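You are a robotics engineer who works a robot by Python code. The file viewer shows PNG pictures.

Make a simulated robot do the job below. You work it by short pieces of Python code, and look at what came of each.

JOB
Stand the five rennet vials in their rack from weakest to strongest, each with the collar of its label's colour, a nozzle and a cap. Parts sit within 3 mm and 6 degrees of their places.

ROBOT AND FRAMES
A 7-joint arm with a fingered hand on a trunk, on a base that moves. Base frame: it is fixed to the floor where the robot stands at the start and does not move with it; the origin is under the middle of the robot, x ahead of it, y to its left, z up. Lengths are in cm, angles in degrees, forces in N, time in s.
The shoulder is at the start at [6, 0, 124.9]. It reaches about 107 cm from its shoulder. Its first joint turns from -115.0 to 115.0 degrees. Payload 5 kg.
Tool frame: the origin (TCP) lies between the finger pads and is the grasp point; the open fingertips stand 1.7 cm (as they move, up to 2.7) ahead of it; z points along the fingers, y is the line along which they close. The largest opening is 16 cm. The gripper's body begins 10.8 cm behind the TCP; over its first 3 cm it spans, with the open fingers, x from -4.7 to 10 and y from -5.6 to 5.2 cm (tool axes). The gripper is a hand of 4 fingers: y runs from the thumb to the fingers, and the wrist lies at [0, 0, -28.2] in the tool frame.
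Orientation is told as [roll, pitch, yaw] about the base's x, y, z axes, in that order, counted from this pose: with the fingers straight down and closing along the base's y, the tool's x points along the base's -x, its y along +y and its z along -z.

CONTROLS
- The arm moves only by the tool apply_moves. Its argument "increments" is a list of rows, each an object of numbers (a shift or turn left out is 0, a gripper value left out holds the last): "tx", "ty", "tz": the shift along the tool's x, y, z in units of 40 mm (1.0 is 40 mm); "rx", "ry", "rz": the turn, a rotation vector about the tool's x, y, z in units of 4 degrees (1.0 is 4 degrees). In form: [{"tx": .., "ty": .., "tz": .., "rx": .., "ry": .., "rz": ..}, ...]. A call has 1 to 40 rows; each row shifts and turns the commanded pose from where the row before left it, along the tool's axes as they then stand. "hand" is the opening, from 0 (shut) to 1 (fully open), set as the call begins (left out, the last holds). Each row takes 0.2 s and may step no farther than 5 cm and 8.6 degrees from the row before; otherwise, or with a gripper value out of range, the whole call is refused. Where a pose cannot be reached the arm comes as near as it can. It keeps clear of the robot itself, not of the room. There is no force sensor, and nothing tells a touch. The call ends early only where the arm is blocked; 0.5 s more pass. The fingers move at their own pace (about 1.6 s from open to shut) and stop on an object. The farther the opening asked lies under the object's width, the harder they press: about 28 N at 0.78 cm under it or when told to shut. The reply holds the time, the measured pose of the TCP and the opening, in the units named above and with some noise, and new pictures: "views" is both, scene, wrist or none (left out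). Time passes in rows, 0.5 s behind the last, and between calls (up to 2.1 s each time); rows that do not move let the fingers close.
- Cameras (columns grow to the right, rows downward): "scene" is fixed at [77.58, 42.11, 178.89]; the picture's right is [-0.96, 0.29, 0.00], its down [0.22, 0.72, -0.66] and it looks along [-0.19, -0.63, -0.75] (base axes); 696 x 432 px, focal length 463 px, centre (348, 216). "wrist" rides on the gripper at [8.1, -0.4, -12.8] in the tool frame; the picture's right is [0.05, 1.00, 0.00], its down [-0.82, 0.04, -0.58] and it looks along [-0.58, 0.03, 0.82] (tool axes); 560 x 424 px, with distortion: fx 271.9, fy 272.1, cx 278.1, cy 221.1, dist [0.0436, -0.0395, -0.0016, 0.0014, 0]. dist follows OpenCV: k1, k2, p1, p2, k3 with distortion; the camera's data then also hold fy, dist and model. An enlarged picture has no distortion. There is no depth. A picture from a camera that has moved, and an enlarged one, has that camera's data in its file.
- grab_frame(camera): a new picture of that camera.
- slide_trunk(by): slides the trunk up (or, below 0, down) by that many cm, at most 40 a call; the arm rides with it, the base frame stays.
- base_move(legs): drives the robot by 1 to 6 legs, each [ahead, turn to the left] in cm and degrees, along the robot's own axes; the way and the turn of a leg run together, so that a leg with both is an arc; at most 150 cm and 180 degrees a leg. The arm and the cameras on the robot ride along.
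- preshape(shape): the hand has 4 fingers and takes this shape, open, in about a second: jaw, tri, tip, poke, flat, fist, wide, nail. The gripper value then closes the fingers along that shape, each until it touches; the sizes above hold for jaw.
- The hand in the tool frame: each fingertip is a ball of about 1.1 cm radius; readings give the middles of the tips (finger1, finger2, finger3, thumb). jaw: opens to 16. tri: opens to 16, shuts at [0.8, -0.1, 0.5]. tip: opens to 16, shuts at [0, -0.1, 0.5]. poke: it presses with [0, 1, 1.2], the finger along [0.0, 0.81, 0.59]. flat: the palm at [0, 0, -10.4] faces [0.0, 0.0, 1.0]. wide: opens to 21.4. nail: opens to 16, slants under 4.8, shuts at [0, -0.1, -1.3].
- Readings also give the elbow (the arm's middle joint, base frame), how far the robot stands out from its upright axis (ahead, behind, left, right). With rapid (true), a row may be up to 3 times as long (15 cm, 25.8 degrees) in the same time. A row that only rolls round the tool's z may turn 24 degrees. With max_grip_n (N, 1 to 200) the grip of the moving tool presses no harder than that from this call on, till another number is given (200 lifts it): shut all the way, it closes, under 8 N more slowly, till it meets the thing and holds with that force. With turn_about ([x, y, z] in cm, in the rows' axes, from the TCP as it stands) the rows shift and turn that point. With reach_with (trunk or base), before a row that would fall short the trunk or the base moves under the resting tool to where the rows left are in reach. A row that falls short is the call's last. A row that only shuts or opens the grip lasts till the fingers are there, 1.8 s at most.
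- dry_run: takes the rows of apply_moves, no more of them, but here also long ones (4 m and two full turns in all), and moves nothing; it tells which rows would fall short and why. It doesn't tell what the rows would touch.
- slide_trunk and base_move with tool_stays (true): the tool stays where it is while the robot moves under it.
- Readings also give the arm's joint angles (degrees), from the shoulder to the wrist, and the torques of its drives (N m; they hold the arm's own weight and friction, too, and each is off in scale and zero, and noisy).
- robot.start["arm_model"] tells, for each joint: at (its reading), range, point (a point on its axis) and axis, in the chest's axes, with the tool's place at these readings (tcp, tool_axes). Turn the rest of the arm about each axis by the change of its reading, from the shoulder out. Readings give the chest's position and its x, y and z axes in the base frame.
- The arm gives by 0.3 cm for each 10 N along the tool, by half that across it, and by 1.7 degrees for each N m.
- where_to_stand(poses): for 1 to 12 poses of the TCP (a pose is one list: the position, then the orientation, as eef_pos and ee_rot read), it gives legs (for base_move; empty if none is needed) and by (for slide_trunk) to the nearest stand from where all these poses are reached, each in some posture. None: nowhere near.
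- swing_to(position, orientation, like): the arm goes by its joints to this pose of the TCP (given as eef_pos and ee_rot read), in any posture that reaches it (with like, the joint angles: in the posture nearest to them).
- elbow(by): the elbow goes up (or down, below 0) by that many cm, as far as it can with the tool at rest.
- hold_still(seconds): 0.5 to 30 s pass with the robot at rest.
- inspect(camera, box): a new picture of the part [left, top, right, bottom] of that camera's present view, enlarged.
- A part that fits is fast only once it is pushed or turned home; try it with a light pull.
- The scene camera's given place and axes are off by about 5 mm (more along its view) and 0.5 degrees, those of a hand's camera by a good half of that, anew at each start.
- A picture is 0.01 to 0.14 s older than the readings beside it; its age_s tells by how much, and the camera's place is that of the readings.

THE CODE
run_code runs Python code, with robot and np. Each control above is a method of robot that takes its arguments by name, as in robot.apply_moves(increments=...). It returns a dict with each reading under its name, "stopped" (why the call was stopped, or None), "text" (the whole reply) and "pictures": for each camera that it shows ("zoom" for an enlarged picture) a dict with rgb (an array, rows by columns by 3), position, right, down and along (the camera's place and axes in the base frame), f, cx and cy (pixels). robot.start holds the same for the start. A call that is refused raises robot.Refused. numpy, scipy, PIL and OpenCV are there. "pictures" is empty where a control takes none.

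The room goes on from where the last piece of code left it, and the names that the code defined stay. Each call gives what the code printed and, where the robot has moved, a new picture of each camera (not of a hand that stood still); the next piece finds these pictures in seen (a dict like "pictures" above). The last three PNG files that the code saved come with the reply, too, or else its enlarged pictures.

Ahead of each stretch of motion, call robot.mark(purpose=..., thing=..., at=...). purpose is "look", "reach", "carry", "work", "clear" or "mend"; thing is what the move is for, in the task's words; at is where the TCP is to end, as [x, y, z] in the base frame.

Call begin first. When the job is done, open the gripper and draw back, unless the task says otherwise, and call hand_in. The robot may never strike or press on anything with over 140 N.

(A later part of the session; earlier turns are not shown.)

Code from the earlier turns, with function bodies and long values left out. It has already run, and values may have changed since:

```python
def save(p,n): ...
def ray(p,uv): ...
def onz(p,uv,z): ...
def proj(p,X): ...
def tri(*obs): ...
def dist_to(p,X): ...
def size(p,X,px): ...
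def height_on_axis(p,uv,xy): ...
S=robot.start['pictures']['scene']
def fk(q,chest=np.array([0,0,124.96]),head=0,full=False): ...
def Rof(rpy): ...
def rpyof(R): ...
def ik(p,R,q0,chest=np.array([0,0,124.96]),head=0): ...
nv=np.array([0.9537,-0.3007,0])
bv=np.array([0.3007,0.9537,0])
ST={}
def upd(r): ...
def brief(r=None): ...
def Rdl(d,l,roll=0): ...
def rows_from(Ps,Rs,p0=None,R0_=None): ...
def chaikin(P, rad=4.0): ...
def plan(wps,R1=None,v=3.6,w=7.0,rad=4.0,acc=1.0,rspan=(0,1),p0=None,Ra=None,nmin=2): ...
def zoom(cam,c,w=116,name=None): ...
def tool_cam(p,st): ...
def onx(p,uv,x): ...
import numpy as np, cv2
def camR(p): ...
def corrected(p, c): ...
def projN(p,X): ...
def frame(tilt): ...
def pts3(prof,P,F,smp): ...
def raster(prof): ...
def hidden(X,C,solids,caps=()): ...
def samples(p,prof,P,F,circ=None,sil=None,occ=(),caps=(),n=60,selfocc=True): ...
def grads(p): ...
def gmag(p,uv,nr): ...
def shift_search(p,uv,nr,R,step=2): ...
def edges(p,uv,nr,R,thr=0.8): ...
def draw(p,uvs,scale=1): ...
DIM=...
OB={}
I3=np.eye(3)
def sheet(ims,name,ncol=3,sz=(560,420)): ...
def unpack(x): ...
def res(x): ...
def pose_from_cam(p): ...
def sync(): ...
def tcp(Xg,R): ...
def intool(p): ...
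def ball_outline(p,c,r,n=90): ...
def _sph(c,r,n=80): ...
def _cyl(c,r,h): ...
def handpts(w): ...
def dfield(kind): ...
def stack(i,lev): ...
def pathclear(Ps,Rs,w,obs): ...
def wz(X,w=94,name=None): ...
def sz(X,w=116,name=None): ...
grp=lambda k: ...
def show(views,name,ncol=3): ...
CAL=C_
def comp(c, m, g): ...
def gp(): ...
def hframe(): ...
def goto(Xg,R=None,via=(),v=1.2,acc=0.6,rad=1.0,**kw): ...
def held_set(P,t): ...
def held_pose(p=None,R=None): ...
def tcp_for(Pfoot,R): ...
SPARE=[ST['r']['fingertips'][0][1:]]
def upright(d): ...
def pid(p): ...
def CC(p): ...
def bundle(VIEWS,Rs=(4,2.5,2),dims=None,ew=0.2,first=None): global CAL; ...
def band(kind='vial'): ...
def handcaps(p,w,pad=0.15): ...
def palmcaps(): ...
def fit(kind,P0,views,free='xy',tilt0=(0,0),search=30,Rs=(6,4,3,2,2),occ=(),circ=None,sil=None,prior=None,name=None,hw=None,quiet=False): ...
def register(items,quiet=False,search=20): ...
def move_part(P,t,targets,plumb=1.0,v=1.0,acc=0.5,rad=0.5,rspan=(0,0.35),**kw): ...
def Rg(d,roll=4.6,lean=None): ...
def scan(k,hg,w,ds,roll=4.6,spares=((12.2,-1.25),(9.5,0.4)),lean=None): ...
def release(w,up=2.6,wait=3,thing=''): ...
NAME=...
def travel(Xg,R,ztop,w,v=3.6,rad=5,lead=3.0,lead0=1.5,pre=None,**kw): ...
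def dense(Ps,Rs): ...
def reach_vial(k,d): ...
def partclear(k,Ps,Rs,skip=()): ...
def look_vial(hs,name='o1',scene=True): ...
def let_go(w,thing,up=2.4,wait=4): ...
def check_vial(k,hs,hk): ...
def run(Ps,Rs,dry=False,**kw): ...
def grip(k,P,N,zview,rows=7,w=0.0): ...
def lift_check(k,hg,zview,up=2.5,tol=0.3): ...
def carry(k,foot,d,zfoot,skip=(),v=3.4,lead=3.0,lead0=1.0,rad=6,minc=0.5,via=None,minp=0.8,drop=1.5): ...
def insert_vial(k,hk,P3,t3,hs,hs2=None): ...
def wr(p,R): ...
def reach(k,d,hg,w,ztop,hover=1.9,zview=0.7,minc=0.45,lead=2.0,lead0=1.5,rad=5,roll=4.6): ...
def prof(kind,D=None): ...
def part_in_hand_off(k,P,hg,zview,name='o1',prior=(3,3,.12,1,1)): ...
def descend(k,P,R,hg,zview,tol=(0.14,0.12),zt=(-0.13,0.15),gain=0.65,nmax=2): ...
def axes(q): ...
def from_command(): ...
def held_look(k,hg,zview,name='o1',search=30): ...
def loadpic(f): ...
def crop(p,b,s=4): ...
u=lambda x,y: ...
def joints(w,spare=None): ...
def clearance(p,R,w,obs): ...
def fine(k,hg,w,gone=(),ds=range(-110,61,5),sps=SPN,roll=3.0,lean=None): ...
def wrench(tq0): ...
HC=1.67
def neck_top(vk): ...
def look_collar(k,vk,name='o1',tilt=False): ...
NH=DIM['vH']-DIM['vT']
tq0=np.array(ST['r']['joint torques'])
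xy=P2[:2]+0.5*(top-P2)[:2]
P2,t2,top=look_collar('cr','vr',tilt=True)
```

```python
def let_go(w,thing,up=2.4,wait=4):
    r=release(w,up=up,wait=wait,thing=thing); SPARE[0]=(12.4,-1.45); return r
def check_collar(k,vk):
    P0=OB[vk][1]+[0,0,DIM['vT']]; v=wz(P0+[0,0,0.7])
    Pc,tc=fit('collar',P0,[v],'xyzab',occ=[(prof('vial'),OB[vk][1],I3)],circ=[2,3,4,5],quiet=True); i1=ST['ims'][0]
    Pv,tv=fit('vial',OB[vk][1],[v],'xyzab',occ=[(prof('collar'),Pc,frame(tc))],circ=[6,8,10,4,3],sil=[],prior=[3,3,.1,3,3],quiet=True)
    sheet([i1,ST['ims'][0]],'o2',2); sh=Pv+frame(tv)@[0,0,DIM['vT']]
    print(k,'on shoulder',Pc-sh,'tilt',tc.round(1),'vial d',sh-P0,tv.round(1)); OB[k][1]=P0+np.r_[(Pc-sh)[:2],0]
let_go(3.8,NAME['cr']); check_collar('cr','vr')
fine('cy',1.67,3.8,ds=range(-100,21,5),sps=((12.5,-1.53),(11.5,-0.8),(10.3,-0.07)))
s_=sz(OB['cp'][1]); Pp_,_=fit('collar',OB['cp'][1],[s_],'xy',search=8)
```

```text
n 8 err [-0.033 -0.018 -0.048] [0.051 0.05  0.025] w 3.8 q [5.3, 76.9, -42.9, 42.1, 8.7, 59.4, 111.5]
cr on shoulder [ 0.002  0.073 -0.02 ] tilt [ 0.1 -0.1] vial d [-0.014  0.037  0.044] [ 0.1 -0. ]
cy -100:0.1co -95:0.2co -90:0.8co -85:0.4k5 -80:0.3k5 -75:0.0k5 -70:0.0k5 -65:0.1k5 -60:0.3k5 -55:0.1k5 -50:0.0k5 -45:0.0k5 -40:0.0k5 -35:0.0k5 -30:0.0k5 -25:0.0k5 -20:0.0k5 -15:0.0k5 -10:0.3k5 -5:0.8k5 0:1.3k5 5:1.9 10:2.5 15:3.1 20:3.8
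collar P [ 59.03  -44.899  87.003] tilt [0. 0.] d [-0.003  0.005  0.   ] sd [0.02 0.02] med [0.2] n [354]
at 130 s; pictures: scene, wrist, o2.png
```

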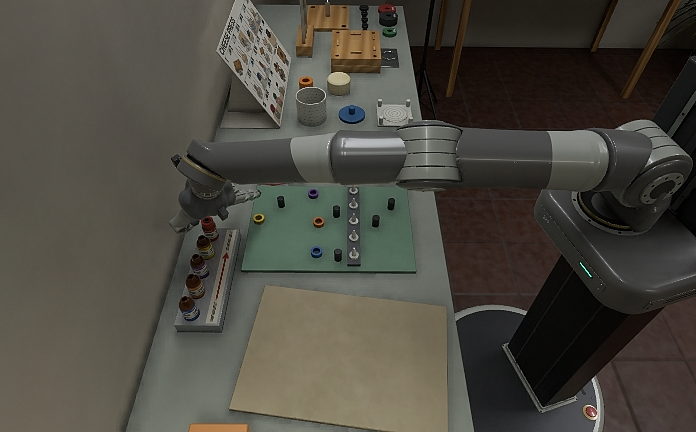

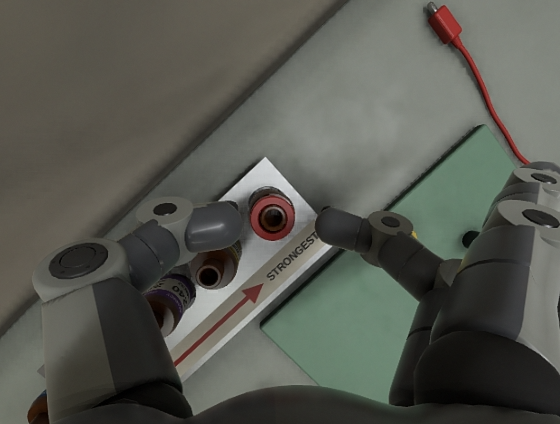

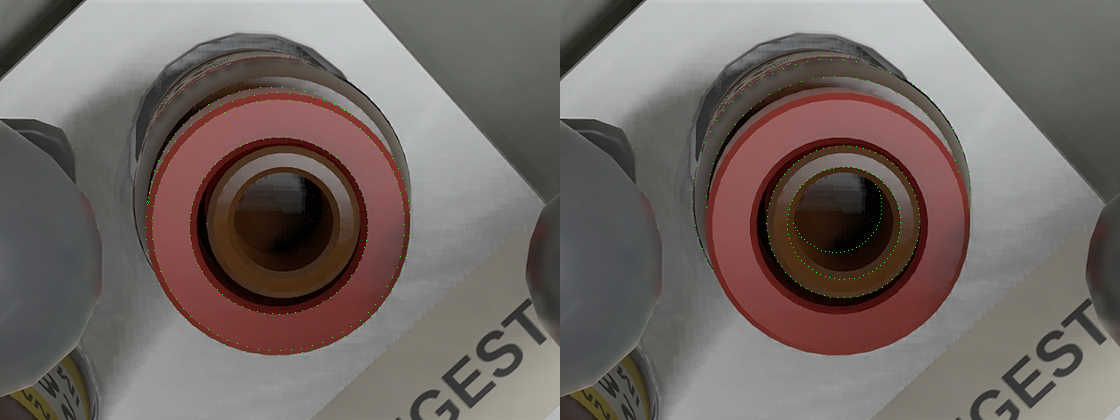

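```python
HC=1.67
G=np.array([0.165,-0.12,-1.215])
P,R=reach('cy',6,HC,3.8,98.0,hover=2.2,lead=1.0,lead0=3,roll=3.0)
```

```text
clear (1.36, 'vr', 9)
15 every row is in reach
n 15 err [ 0.069  0.02  -0.01 ] [ 0.102  0.203 -0.293] w 3.8 q [46.3, 61.2, 13.3, 76.5, 8.5, 26.9, 21.8]
collar P [ 74.897 -40.083  87.066] tilt [0. 0.] d [0.132 0.098 0.064] sd [0.01 0.   0.03] med [0.2] n [364]
off [ 0.065 -0.071 -2.128]
at 133 s; pictures: scene, wrist, o1.png
```

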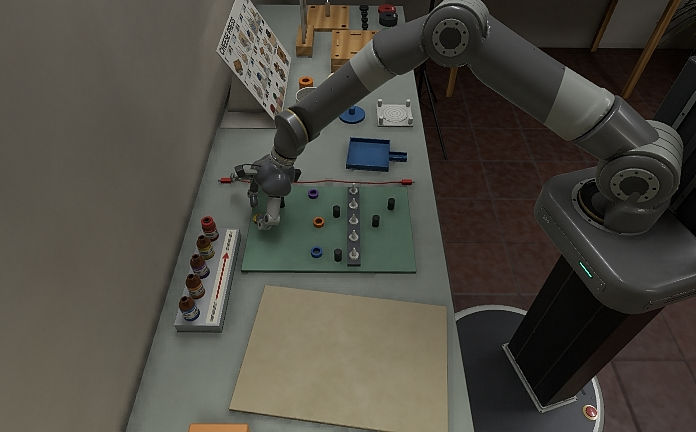

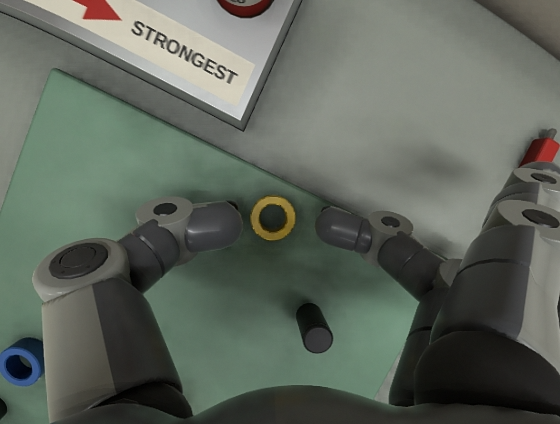

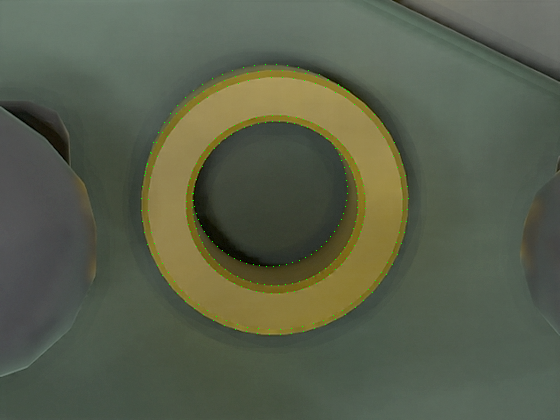

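```python
def down_collar(k,P,R):
    tq0=np.array(ST['r']['joint torques']); Xg=P+[0,0,1.54]
    goto(Xg,R,via=[Xg+[0,0,1.1]],v=0.9,acc=0.4)
    P,off=part_in_hand_off(k,P,HC,0.7); w=wrench(tq0); print('force',w[1][0].round(1),ST['r']['fingertips'])
    return P,off,w[1][0].sum()
P,off,F=down_collar('cy',P,R)
```

```text
n 5 err [ 0.076 -0.019  0.251] [-0.25  -0.403  0.137] w 3.8 q [47.0, 63.7, 14.3, 75.6, 8.9, 24.9, 20.7]
collar P [ 74.918 -40.003  87.188] tilt [0. 0.] d [0.021 0.081 0.185] sd [0.   0.   0.03] med [0.2] n [363]
off [-0.036 -0.1    0.004]
force [2.1 0.  0. ] [[2.95, 12.2, -1.29], [0.06, 3.01, -1.06], [-3.0, 12.49, -1.49], [-0.06, -3.27, -1.45]]
at 134 s; pictures: scene, wrist, o1.png
```

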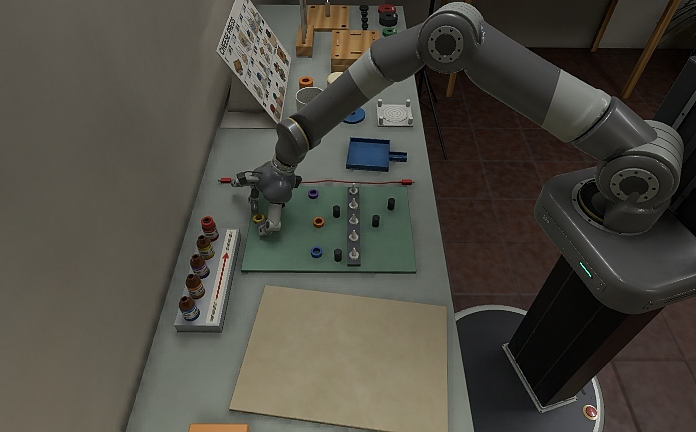

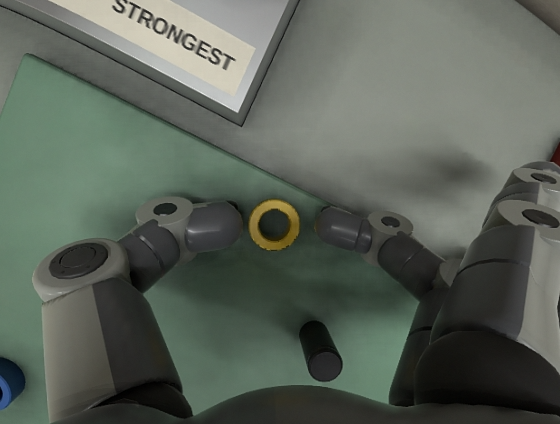

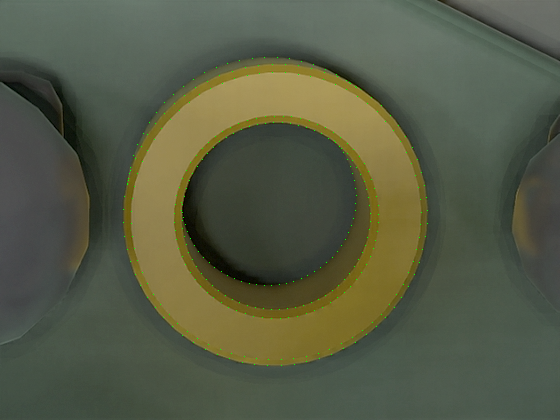

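```python
def take_collar(k,vk,P,d):
    P2,t2=grip(k,P,5,0.7,rows=7); n0=ST['hP']+ST['hF']@[0,0,HC]; print('collar in tool',n0)
    assert 1.8<ST['r']['width']<2.8 and np.abs(t2).max()<5 and ST['fit']['med'][0]<0.5
    robot.mark(purpose='carry',thing=NAME[k]+' to the '+NAME[vk],at=tcp(OB[vk][1]+[0,0,DIM['vT']+HC],Rg(d,3)).tolist())
    goto(gp()+[0,0,1.4],v=0.8,acc=0.4)
    P2,t2=held_look(k,HC,0.7); n1=ST['hP']+ST['hF']@[0,0,HC]
    assert np.linalg.norm(n1-n0)<0.2 and np.abs(t2).max()<5 and ST['fit']['med'][0]<0.5
    SPARE[0]=(9.6,0.4)
take_collar('cy','vy',P,-63)
```

```text
w 2.32 [[3.0, 10.4, 0.0], [-0.09, 2.07, -1.2], [-3.0, 11.98, -1.04], [-0.04, -2.55, -1.42]] 136.9
collar P [ 74.901 -40.33   87.236] tilt [-1.7 -0. ] d [-0.018 -0.327  0.048] sd [0.01 0.01 0.03 0.42 0.37] med [0.17] n [303]
collar in tool [ 0.145 -0.137 -1.259]
n 4 err [ 0.083  0.097 -0.144] [ 0.876 -0.042  0.064] w 2.27 q [46.9, 62.1, 14.0, 76.2, 8.8, 26.0, 20.9]
collar P [ 74.993 -40.22   88.481] tilt [0.4 0.1] d [ 0.009  0.005 -0.013] sd [0.01 0.01 0.03 0.42 0.37] med [0.18] n [300]
grip point in tool [ 0.148 -0.106 -1.241] w 2.27 [-0.09, 2.07, -1.2] [-0.04, -2.55, -1.42]
at 138 s; pictures: scene, wrist, o2.png, o1.png
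```

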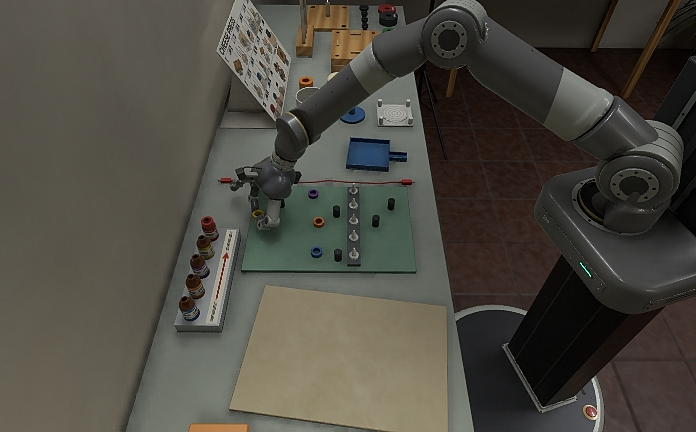

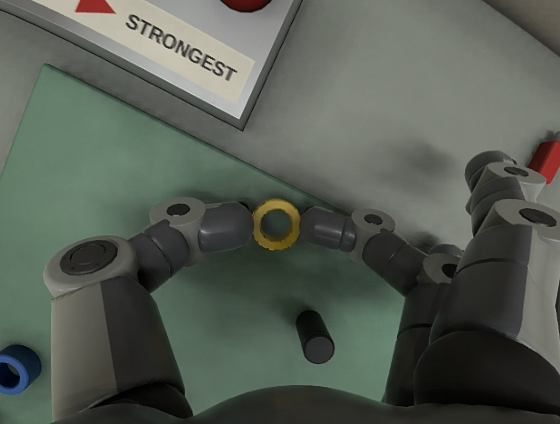

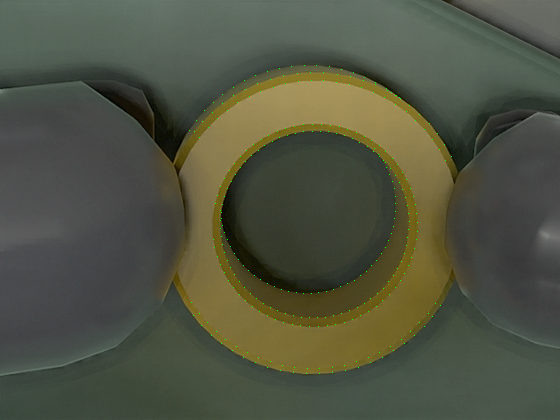

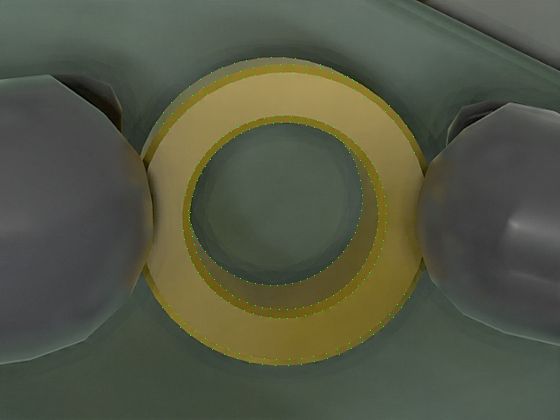

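```python
def line_up(k,vk,P2,t2,top,gain=0.85,z=0.17):
    xy=P2[:2]+gain*(top-P2)[:2]
    move_part(P2,t2,[np.r_[xy,(P2[2]+top[2]+z)/2],np.r_[xy,top[2]+z]],v=0.4,acc=0.3,plumb=0.8 if np.abs(t2).max()>0.8 else 0,rspan=(0,.7))
    return look_collar(k,vk)
r=carry('cy',neck_top('vy')+[0,0,0.7],-63,97.8,skip=('vy',),lead=1.0,lead0=0.5,rad=4,minc=0.45,minp=0.6,drop=1.0)
P2,t2,top=look_collar('cy','vy')
if np.hypot(*(P2-top)[:2])>0.09 or np.abs(t2).max()>2: P2,t2,top=line_up('cy','vy',P2,t2,top)
```

```text
clear hand (1.45, 'vy', 47) part (2.03, 'vr')
16 every row is in reach
n 16 err [-0.081  0.015 -0.11 ] [ 0.17   0.093 -0.029] w 2.15 q [0.9, 77.8, -45.0, 41.2, 8.2, 62.2, 115.2]
collar tilt [ 0.4 -0.3] med 0.17 | vial d [ 0.081 -0.003 -0.026] [0. 0.] [189] [0.31] | foot-necktop [-0.126 -0.011  0.511] in tool [ 0.141 -0.119 -1.126]
n 2 err [-0.018 -0.083  0.042] [ 0.079 -0.     0.131] w 2.16 q [1.3, 78.5, -45.1, 39.9, 8.0, 62.6, 115.4]
collar tilt [ 0.5 -0.2] med 0.16 | vial d [-0.034 -0.048  0.012] [0. 0.] [228] [0.24] | foot-necktop [ 0.08  -0.032  0.197] in tool [ 0.146 -0.123 -1.148]
at 143 s; pictures: scene, wrist, o1.png
```

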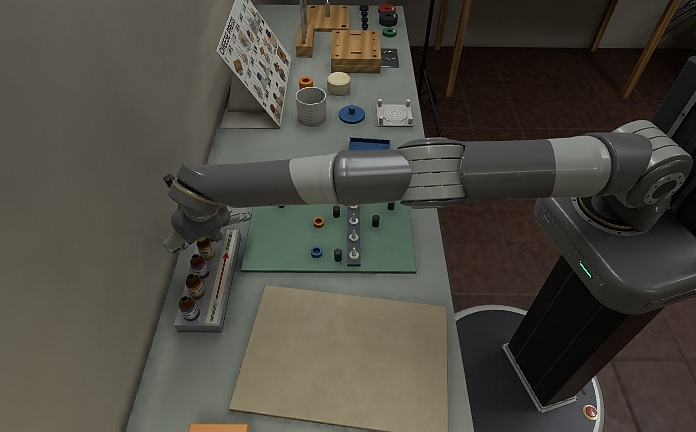

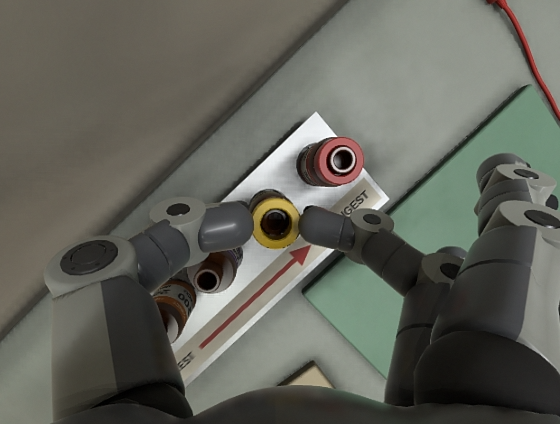

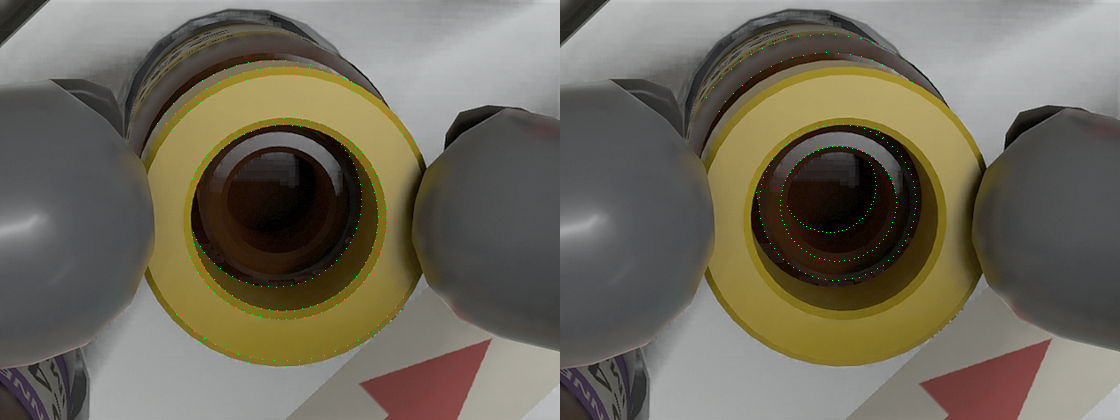

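```python
def seat_collar(k,vk,P2,t2,top,gain=0.45):
    tq0=np.array(ST['r']['joint torques']); xy=P2[:2]+gain*(top-P2)[:2]
    move_part(P2,t2,[np.r_[xy,top[2]+0.02],np.r_[xy,top[2]-NH-0.05]],v=0.6,acc=0.3,plumb=0,rad=0.1)
    P2,t2,top=look_collar(k,vk,tilt=True); print('force',wrench(tq0)[1][0].sum().round(1))
    assert (P2-top)[2]<-NH+0.2 and np.abs(t2).max()<4
    let_go(3.8,NAME[k]); check_collar(k,vk)
seat_collar('cy','vy',P2,t2,top)
SP3=((12.5,-1.53),(11.5,-0.8),(10.3,-0.07))
fine('cp',1.67,3.8,ds=range(-70,-9,5),sps=SP3)
Sc=corrected(S,CAL['scene'])
for n,uv,z in [('mat edge',(300,185.5),87),('cable',(300,182.5),86.5),('cable',(350,183),86.5),('tray near',(346,169),86.3),('tray near r',(388,171),86.3),('tray far',(351,138),88)]:
    X=onz(Sc,uv,z); print(n,X,'n %.1f b %.1f'%(X@nv,X@bv))
for d in(-55,-50,-45,-40):
    R=Rg(d,3); p=tcp(OB['cp'][1]+[0,0,1.67],R); print(d,[((p+R@np.array(c))@np.array([nv,bv,[0,0,1]]).T).round(1) for c in([-3,12.5,-1.5],[3,12.5,-1.5],[-3,9.5,.4])])
```

```text
n 5 err [0.129 0.102 0.231] [ 0.093 -0.047 -0.067] w 2.07 q [1.5, 80.0, -44.8, 39.5, 8.5, 61.4, 116.4]
collar tilt [0.9 3.9] med 0.75 | vial d [ 0.163 -0.124  0.125] [-0.8  0. ] [229] [0.44] | foot-necktop [-0.041  0.077 -1.379] in tool [ 0.194 -0.233 -1.19 ]
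force 2.5
n 8 err [-0.03   0.112 -0.2  ] [ 0.022 -0.006  0.118] w 3.75 q [1.0, 77.8, -45.1, 40.4, 7.9, 62.9, 115.1]
cy on shoulder [ 0.015  0.068 -0.036] tilt [ 0.3 -0.2] vial d [ 0.11  -0.042  0.021] [ 0.2 -0. ]
cp -70:0.0n5 -65:0.5n5 -60:1.1n5 -55:1.7 -50:2.3 -45:2.9 -40:2.5 -35:2.1 -30:1.9 -25:1.9 -20:1.9 -15:2.1 -10:1.5
mat edge [ 61.612 -49.794  87.   ] n 73.7 b -29.0
cable [ 61.245 -51.462  86.5  ] n 73.9 b -30.7
cable [ 47.811 -47.158  86.5  ] n 59.8 b -30.6
tray near [ 47.103 -53.22   86.3  ] n 60.9 b -36.6
tray near r [ 35.694 -48.861  86.3  ] n 48.7 b -35.9
tray far [ 42.067 -64.276  88.   ] n 59.4 b -48.7
-55 [array([ 59.8, -33.3,  88.2]), array([ 64.1, -36.5,  90.9]), array([ 62.2, -31.5,  86.3])]
-50 [array([ 60.5, -34.2,  88.2]), array([ 65.1, -36.9,  90.9]), array([ 62.8, -32.2,  86.3])]
-45 [array([ 61.3, -34.9,  88.2]), array([ 66.1, -37.3,  90.9]), array([ 63.4, -32.8,  86.3])]
-40 [array([ 62.2, -35.6,  88.2]), array([ 67.2, -37.6,  90.9]), array([ 64.1, -33.3,  86.3])]
at 147 s; pictures: scene, wrist, o1.png, o2.png
```

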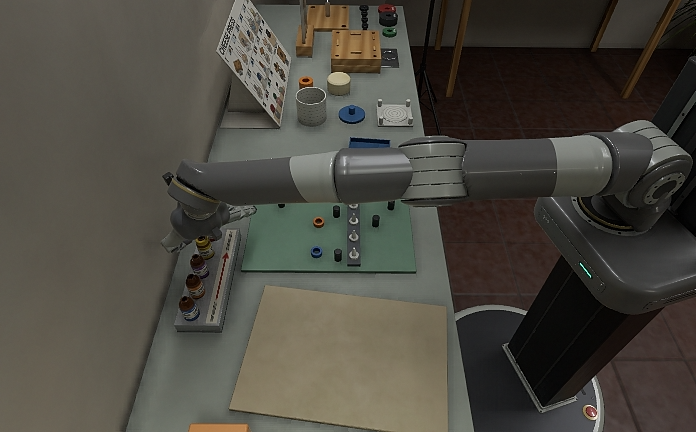

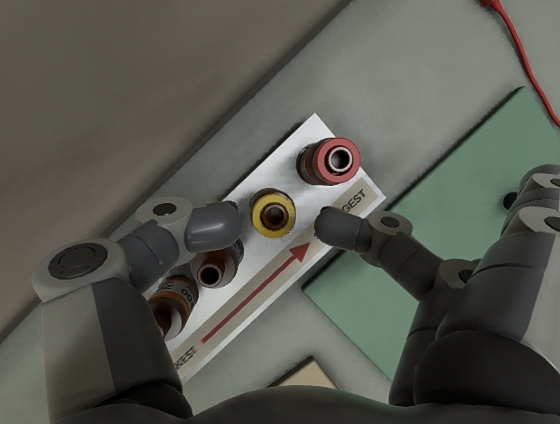

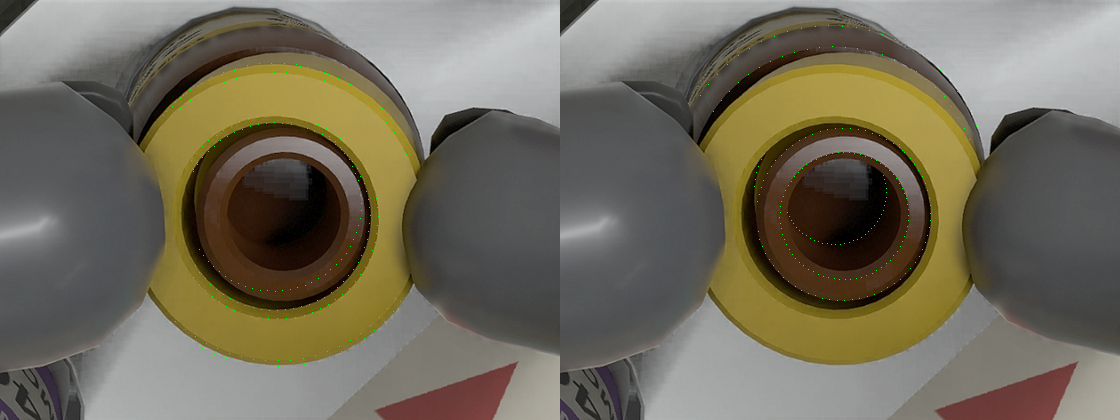

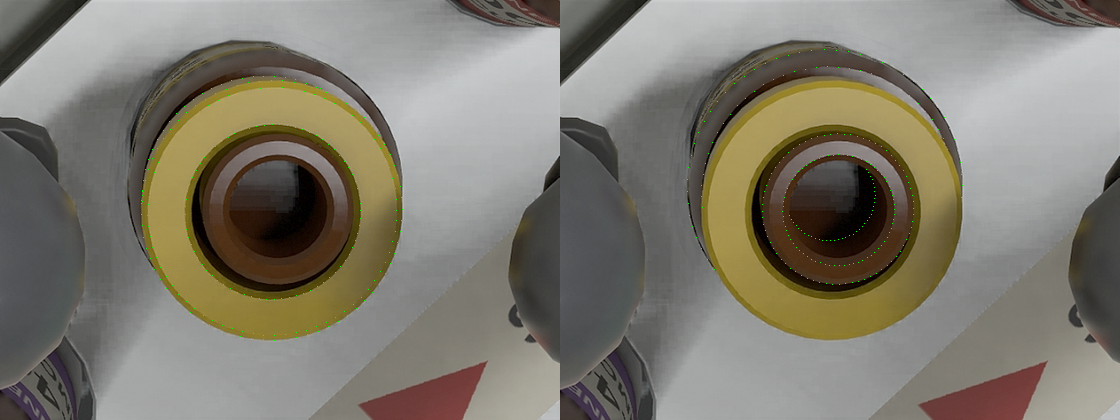

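```python
P,R=reach('cp',-50,HC,3.8,98.0,hover=2.2,lead=1.5,lead0=3,roll=3.0)
assert ST['fit']['med'][0]<0.4 and np.hypot(*(P-OB['cp'][1])[:2])<0.5
P,off,F=down_collar('cp',P,R)
```

```text
clear (1.36, 'vy', 6)
14 every row is in reach
n 14 err [-0.103  0.142 -0.067] [-0.298 -0.093 -0.469] w 3.75 q [29.6, 49.2, -13.0, 103.8, 23.3, 2.1, 79.6]
collar P [ 59.1   -44.977  86.965] tilt [0. 0.] d [ 0.066 -0.074 -0.038] sd [0.01 0.   0.03] med [0.18] n [362]
off [ 0.279  0.012 -2.169]
n 5 err [-0.191 -0.195  0.217] [0.    0.323 0.098] w 3.76 q [31.0, 52.1, -11.8, 102.1, 23.4, 1.0, 79.2]
collar P [ 59.091 -44.997  87.087] tilt [0. 0.] d [-0.009 -0.019  0.084] sd [0.   0.   0.03] med [0.2] n [364]
off [-0.021 -0.248  0.035]
force [0.  0.  2.5] [[3.03, 12.43, -1.48], [0.01, 2.9, -1.19], [-3.01, 12.44, -1.48], [-0.04, -3.22, -1.43]]
at 152 s; pictures: scene, wrist, o1.png
```

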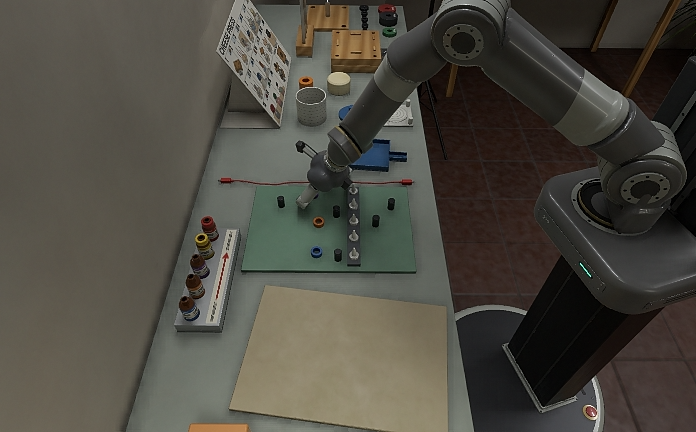

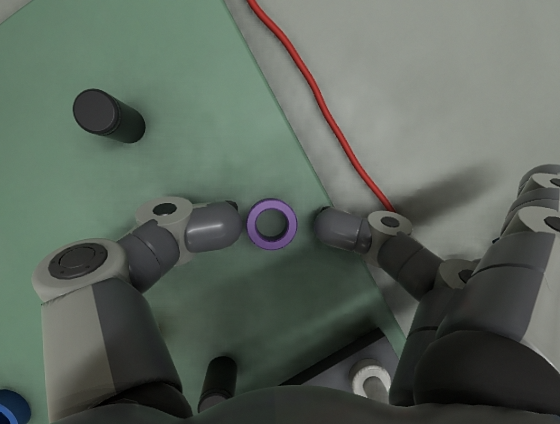

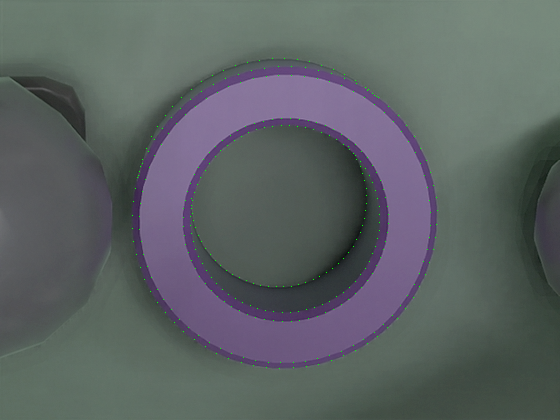

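```python
take_collar('cp','vp',P,-63)
r=carry('cp',neck_top('vp')+[0,0,0.7],-63,97.8,skip=('vp',),lead=1.0,lead0=1.5,rad=5,minc=0.45,minp=0.6,drop=1.0)
P2,t2,top=look_collar('cp','vp')
if np.hypot(*(P2-top)[:2])>0.09 or np.abs(t2).max()>2: P2,t2,top=line_up('cp','vp',P2,t2,top,gain=0.75)
```

```text
w 2.16 [[2.92, 11.09, -0.36], [0.04, 1.93, -1.18], [-2.93, 11.04, -0.36], [-0.06, -2.64, -1.44]] 153.9
collar P [ 58.944 -45.112  87.086] tilt [-0.1  0.3] d [-0.146 -0.115 -0.001] sd [0.01 0.01 0.03 0.44 0.47] med [0.18] n [281]
collar in tool [ 0.151 -0.156 -1.251]
n 4 err [-0.062  0.11  -0.013] [-0.075 -0.068  0.021] w 2.12 q [30.2, 50.5, -12.7, 102.6, 23.2, 2.5, 78.8]
collar P [ 58.888 -45.     88.473] tilt [-0.1  0.2] d [0.006 0.003 0.   ] sd [0.01 0.01 0.03 0.46 0.47] med [0.16] n [274]
grip point in tool [ 0.153 -0.16  -1.251] w 2.12 [0.04, 1.93, -1.18] [-0.06, -2.64, -1.44]
clear hand (1.41, 'vp', 50) part (2.05, 'vy')
17 every row is in reach
n 17 err [ 0.103 -0.024  0.123] [-0.02  -0.062  0.399] w 2.08 q [-2.0, 79.5, -46.6, 37.2, 7.9, 65.9, 118.2]
collar tilt [ 0.3 -0.9] med 0.17 | vial d [-0.101  0.024  0.064] [0. 0.] [232] [0.27] | foot-necktop [ 0.224 -0.077  0.73 ] in tool [ 0.168 -0.143 -1.208]
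n 3 err [-0.046  0.04  -0.177] [ 0.059  0.126 -0.371] w 2.08 q [-1.8, 80.5, -46.9, 35.9, 7.3, 67.3, 118.4]
collar tilt [0.1 0. ] med 0.2 | vial d [-0.089  0.002 -0.022] [0. 0.] [201] [0.27] | foot-necktop [-0.003  0.039  0.08 ] in tool [ 0.17  -0.141 -1.208]
at 160 s; pictures: scene, wrist, o2.png, o1.png
```

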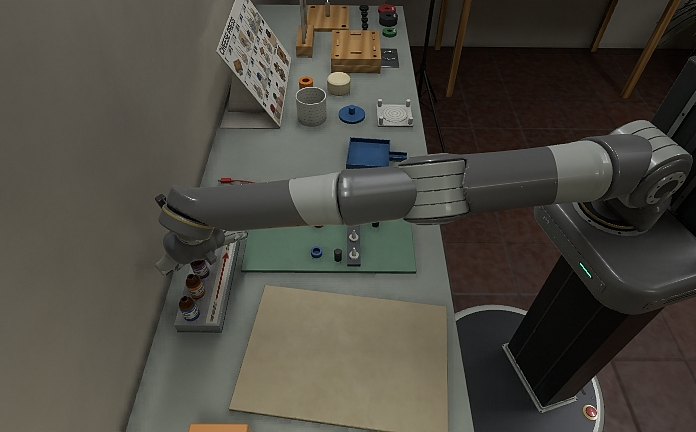

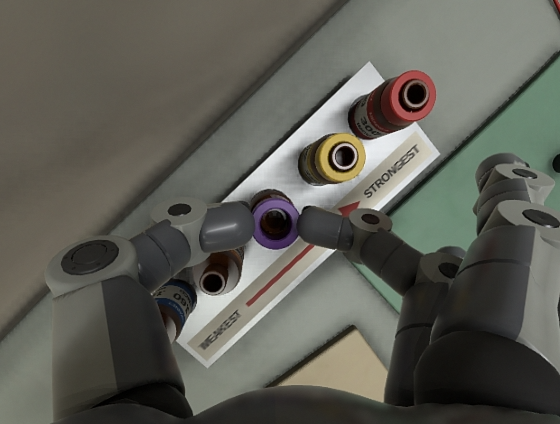

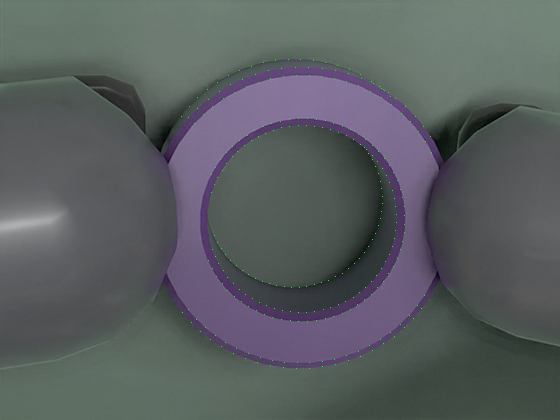

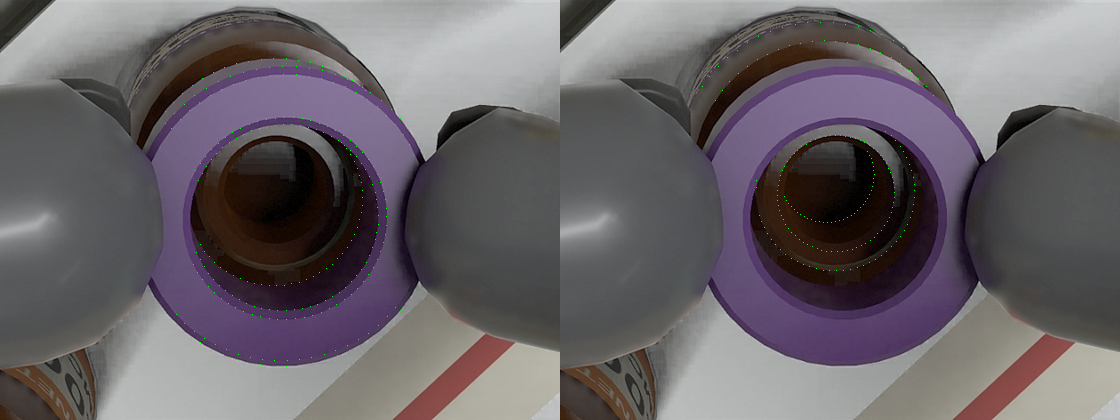

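```python
seat_collar('cp','vp',P2,t2,top)
fine('co',1.67,3.8,ds=range(-35,16,5),sps=SP3); fine('cb',1.67,3.8,gone=['co'],ds=range(-15,21,5),sps=SP3)
```

```text
n 5 err [ 0.013 -0.03   0.118] [ 0.043 -0.207 -0.024] w 2.08 q [-1.6, 81.8, -46.6, 35.6, 7.8, 66.0, 119.4]
collar tilt [-0.  -0.2] med 0.21 | vial d [-0.021 -0.005  0.051] [-0.  -0.2] [227] [0.21] | foot-necktop [-0.026 -0.002 -1.509] in tool [ 0.168 -0.146 -1.208]
force 1.3
n 8 err [0.001 0.098 0.044] [0.04  0.106 0.073] w 3.77 q [-2.0, 79.7, -46.8, 36.5, 7.1, 67.5, 118.1]
cp on shoulder [-0.031  0.02   0.002] tilt [ 0.2 -0.1] vial d [-0.068 -0.024  0.073] [ 0.1 -0. ]
co -35:0.3n5 -30:0.8n5 -25:1.3k2 -20:1.5cb -15:1.5 -10:1.6 -5:1.6 0:1.8 5:1.8 10:0.8k5 15:0.0k5
cb -15:0.2k2 -10:0.4k2 -5:1.1k2 0:2.0 5:1.6 10:1.2k1 15:0.7k1 20:0.3k1
at 164 s; pictures: scene, wrist, o1.png, o2.png
```

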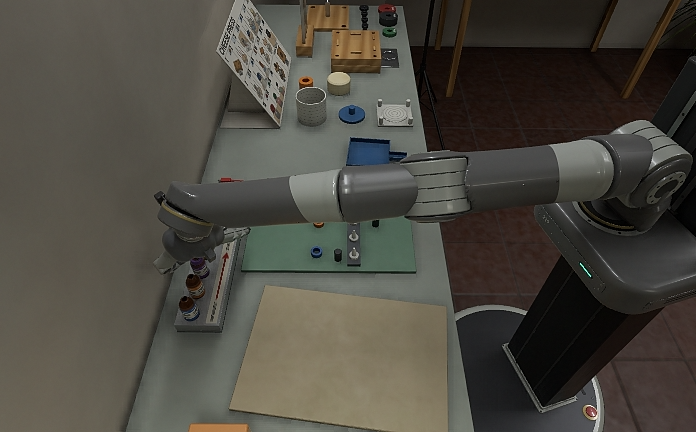

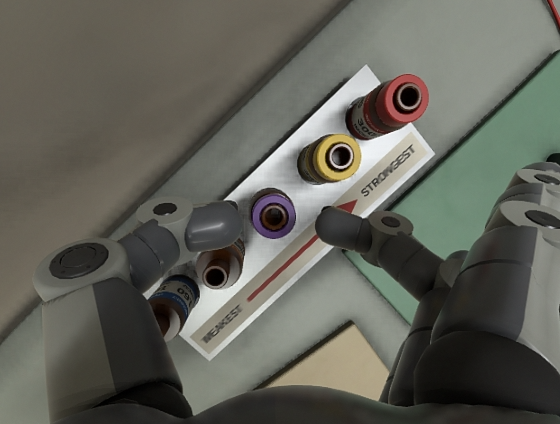

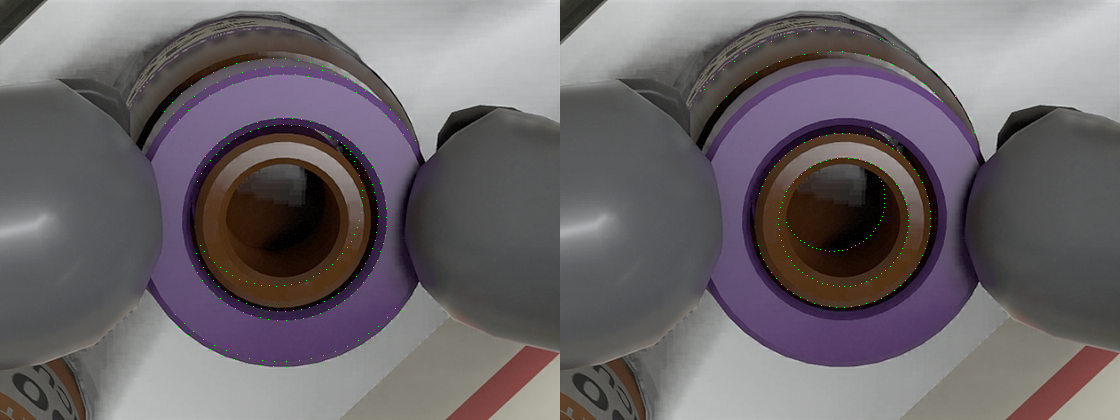

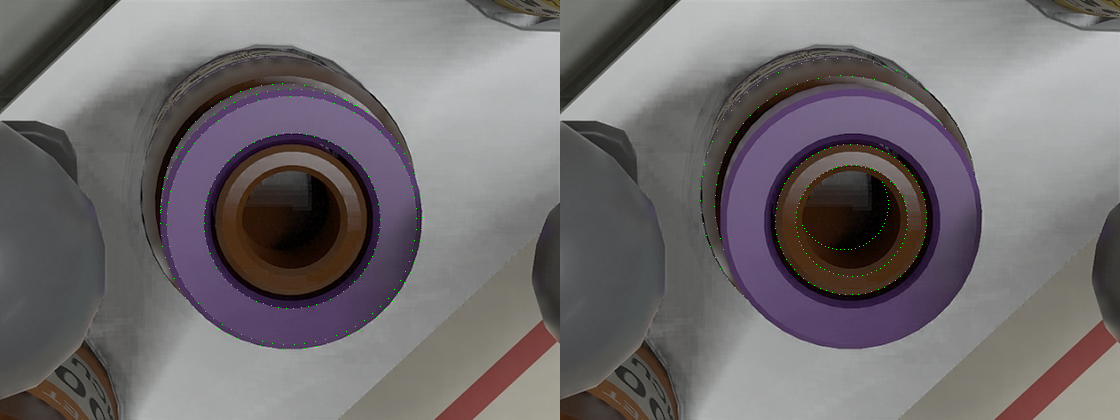

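```python
P,R=reach('co',-15,HC,3.8,98.0,hover=2.2,lead=1.5,lead0=3,roll=3.0)
assert ST['fit']['med'][0]<0.4 and np.hypot(*(P-OB['co'][1])[:2])<0.5
P,off,F=down_collar('co',P,R)
```

```text
clear (1.38, 'vp', 6)
14 every row is in reach
n 14 err [ 0.171  0.097 -0.371] [-0.181 -0.052  0.01 ] w 3.77 q [51.4, 46.2, 14.9, 113.2, 9.3, -4.5, 53.7]
collar P [ 60.423 -34.393  87.021] tilt [0. 0.] d [0.128 0.165 0.018] sd [0.01 0.   0.03] med [0.19] n [363]
off [-0.057 -0.052 -1.81 ]
n 5 err [-0.051 -0.154  0.134] [-0.246  0.035 -0.033] w 3.76 q [51.5, 48.7, 14.8, 112.5, 9.5, -6.5, 53.8]
collar P [ 60.443 -34.429  87.018] tilt [0. 0.] d [ 0.02  -0.036  0.015] sd [0.01 0.   0.03] med [0.18] n [362]
off [ 0.038 -0.127 -0.006]
force [0.1 0.  1.3] [[3.02, 12.4, -1.33], [-0.04, 2.97, -1.12], [-3.04, 12.54, -1.47], [0.01, -3.11, -1.4]]
at 169 s; pictures: scene, wrist, o1.png
```

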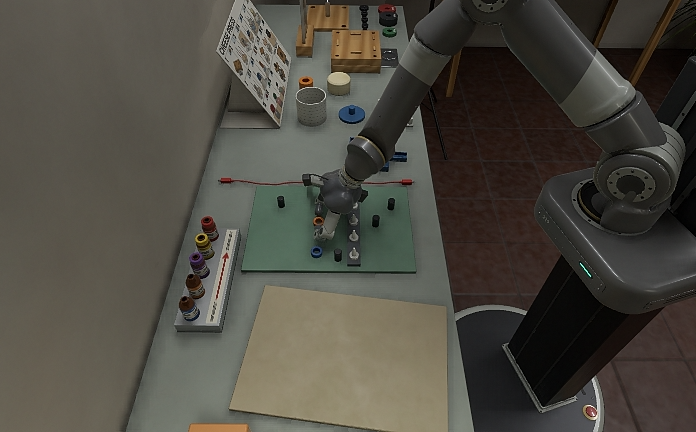

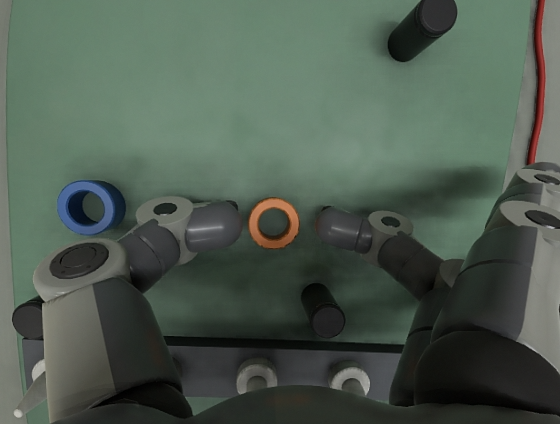

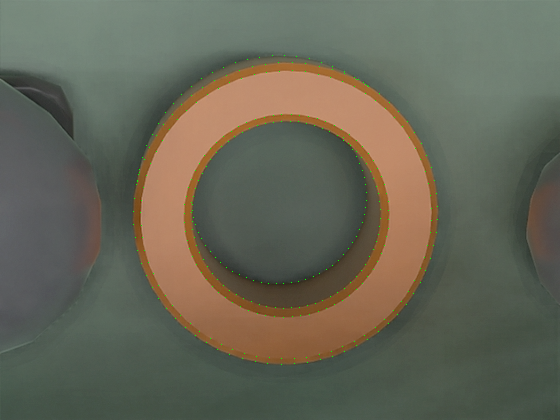

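```python
take_collar('co','vo',P,-61)
r=carry('co',neck_top('vo')+[0,0,0.7],-61,97.8,skip=('vo',),lead=1.0,lead0=0.5,rad=5,minc=0.45,minp=0.6,drop=1.0)
P2,t2,top=look_collar('co','vo')
if np.hypot(*(P2-top)[:2])>0.09 or np.abs(t2).max()>2: P2,t2,top=line_up('co','vo',P2,t2,top,gain=0.75,z=0.22)
```

```text
w 2.07 [[2.97, 10.52, -0.01], [-0.02, 1.97, -1.18], [-2.98, 12.12, -1.16], [0.01, -2.63, -1.37]] 170.9
collar P [ 60.316 -34.752  87.178] tilt [-2.2  0.6] d [-0.127 -0.322  0.16 ] sd [0.01 0.01 0.03 0.47 0.39] med [0.16] n [271]
collar in tool [ 0.2   -0.192 -1.209]
n 4 err [-0.037 -0.011 -0.024] [ 0.809 -0.085  0.069] w 2.08 q [52.4, 46.9, 15.5, 113.1, 9.1, -4.7, 53.3]
collar P [ 60.293 -34.753  88.542] tilt [-0.6  0.2] d [ 0.014  0.002 -0.015] sd [0.01 0.01 0.03 0.47 0.38] med [0.17] n [273]
grip point in tool [ 0.2   -0.174 -1.192] w 2.08 [0.01, 2.06, -1.16] [0.01, -2.63, -1.37]
clear hand (1.44, 'vo', 50) part (2.01, 'vp')
17 every row is in reach
n 17 err [ 0.069  0.121 -0.196] [-0.354 -0.062 -0.076] w 1.94 q [-6.2, 79.1, -45.9, 38.6, 7.0, 65.0, 121.2]
collar tilt [ 0.  -0.4] med 0.18 | vial d [0.008 0.019 0.017] [0. 0.] [216] [0.22] | foot-necktop [0.074 0.077 0.431] in tool [ 0.2   -0.161 -1.13 ]
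n 2 err [-0.09   0.229  0.109] [ 0.126 -0.135  0.064] w 1.94 q [-6.4, 79.0, -45.8, 39.3, 7.2, 64.4, 121.2]
collar tilt [ 0.1 -0.6] med 0.2 | vial d [-0.072  0.174  0.054] [0. 0.] [208] [0.26] | foot-necktop [0.009 0.091 0.283] in tool [ 0.197 -0.16  -1.122]
at 177 s; pictures: scene, wrist, o2.png, o1.png
```

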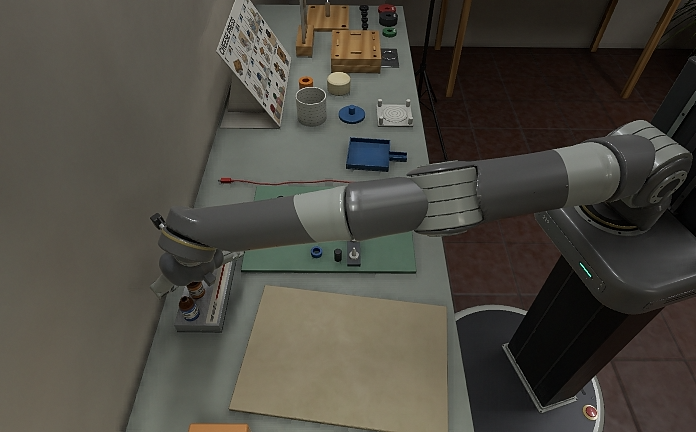

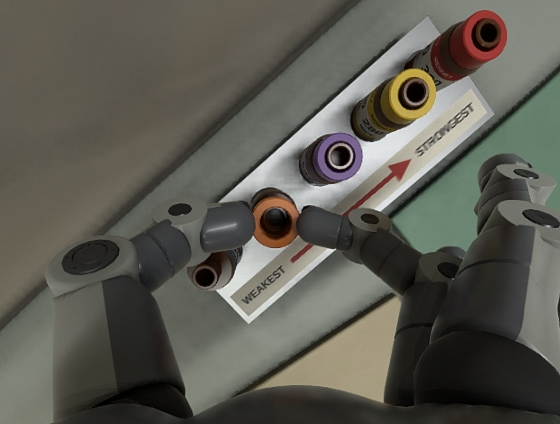

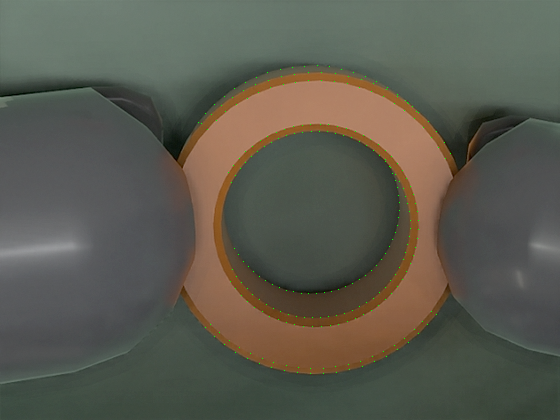

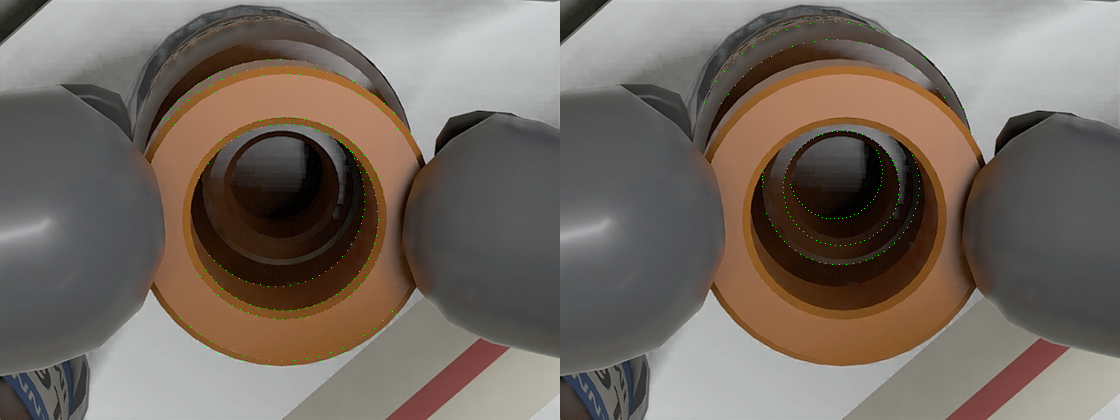

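```python
seat_collar('co','vo',P2,t2,top,gain=0.8)
```

```text
n 5 err [ 0.054 -0.174  0.19 ] [-0.146  0.168 -0.039] w 1.97 q [-6.0, 80.6, -45.6, 38.3, 7.6, 63.5, 122.2]
collar tilt [ 0. -0.] med 0.23 | vial d [-0.053 -0.054  0.146] [-0.3 -0. ] [236] [0.43] | foot-necktop [ 0.03   0.039 -1.437] in tool [ 0.204 -0.165 -1.141]
force 0.5
n 8 err [ 0.111  0.16  -0.102] [ 0.116 -0.119  0.011] w 3.84 q [-6.4, 78.5, -45.9, 39.2, 6.9, 65.1, 120.9]
co on shoulder [0.045 0.064 0.003] tilt [ 0.3 -0.1] vial d [0.029 0.051 0.069] [-0.  -0.2]
at 181 s; pictures: scene, wrist, o1.png, o2.png
```

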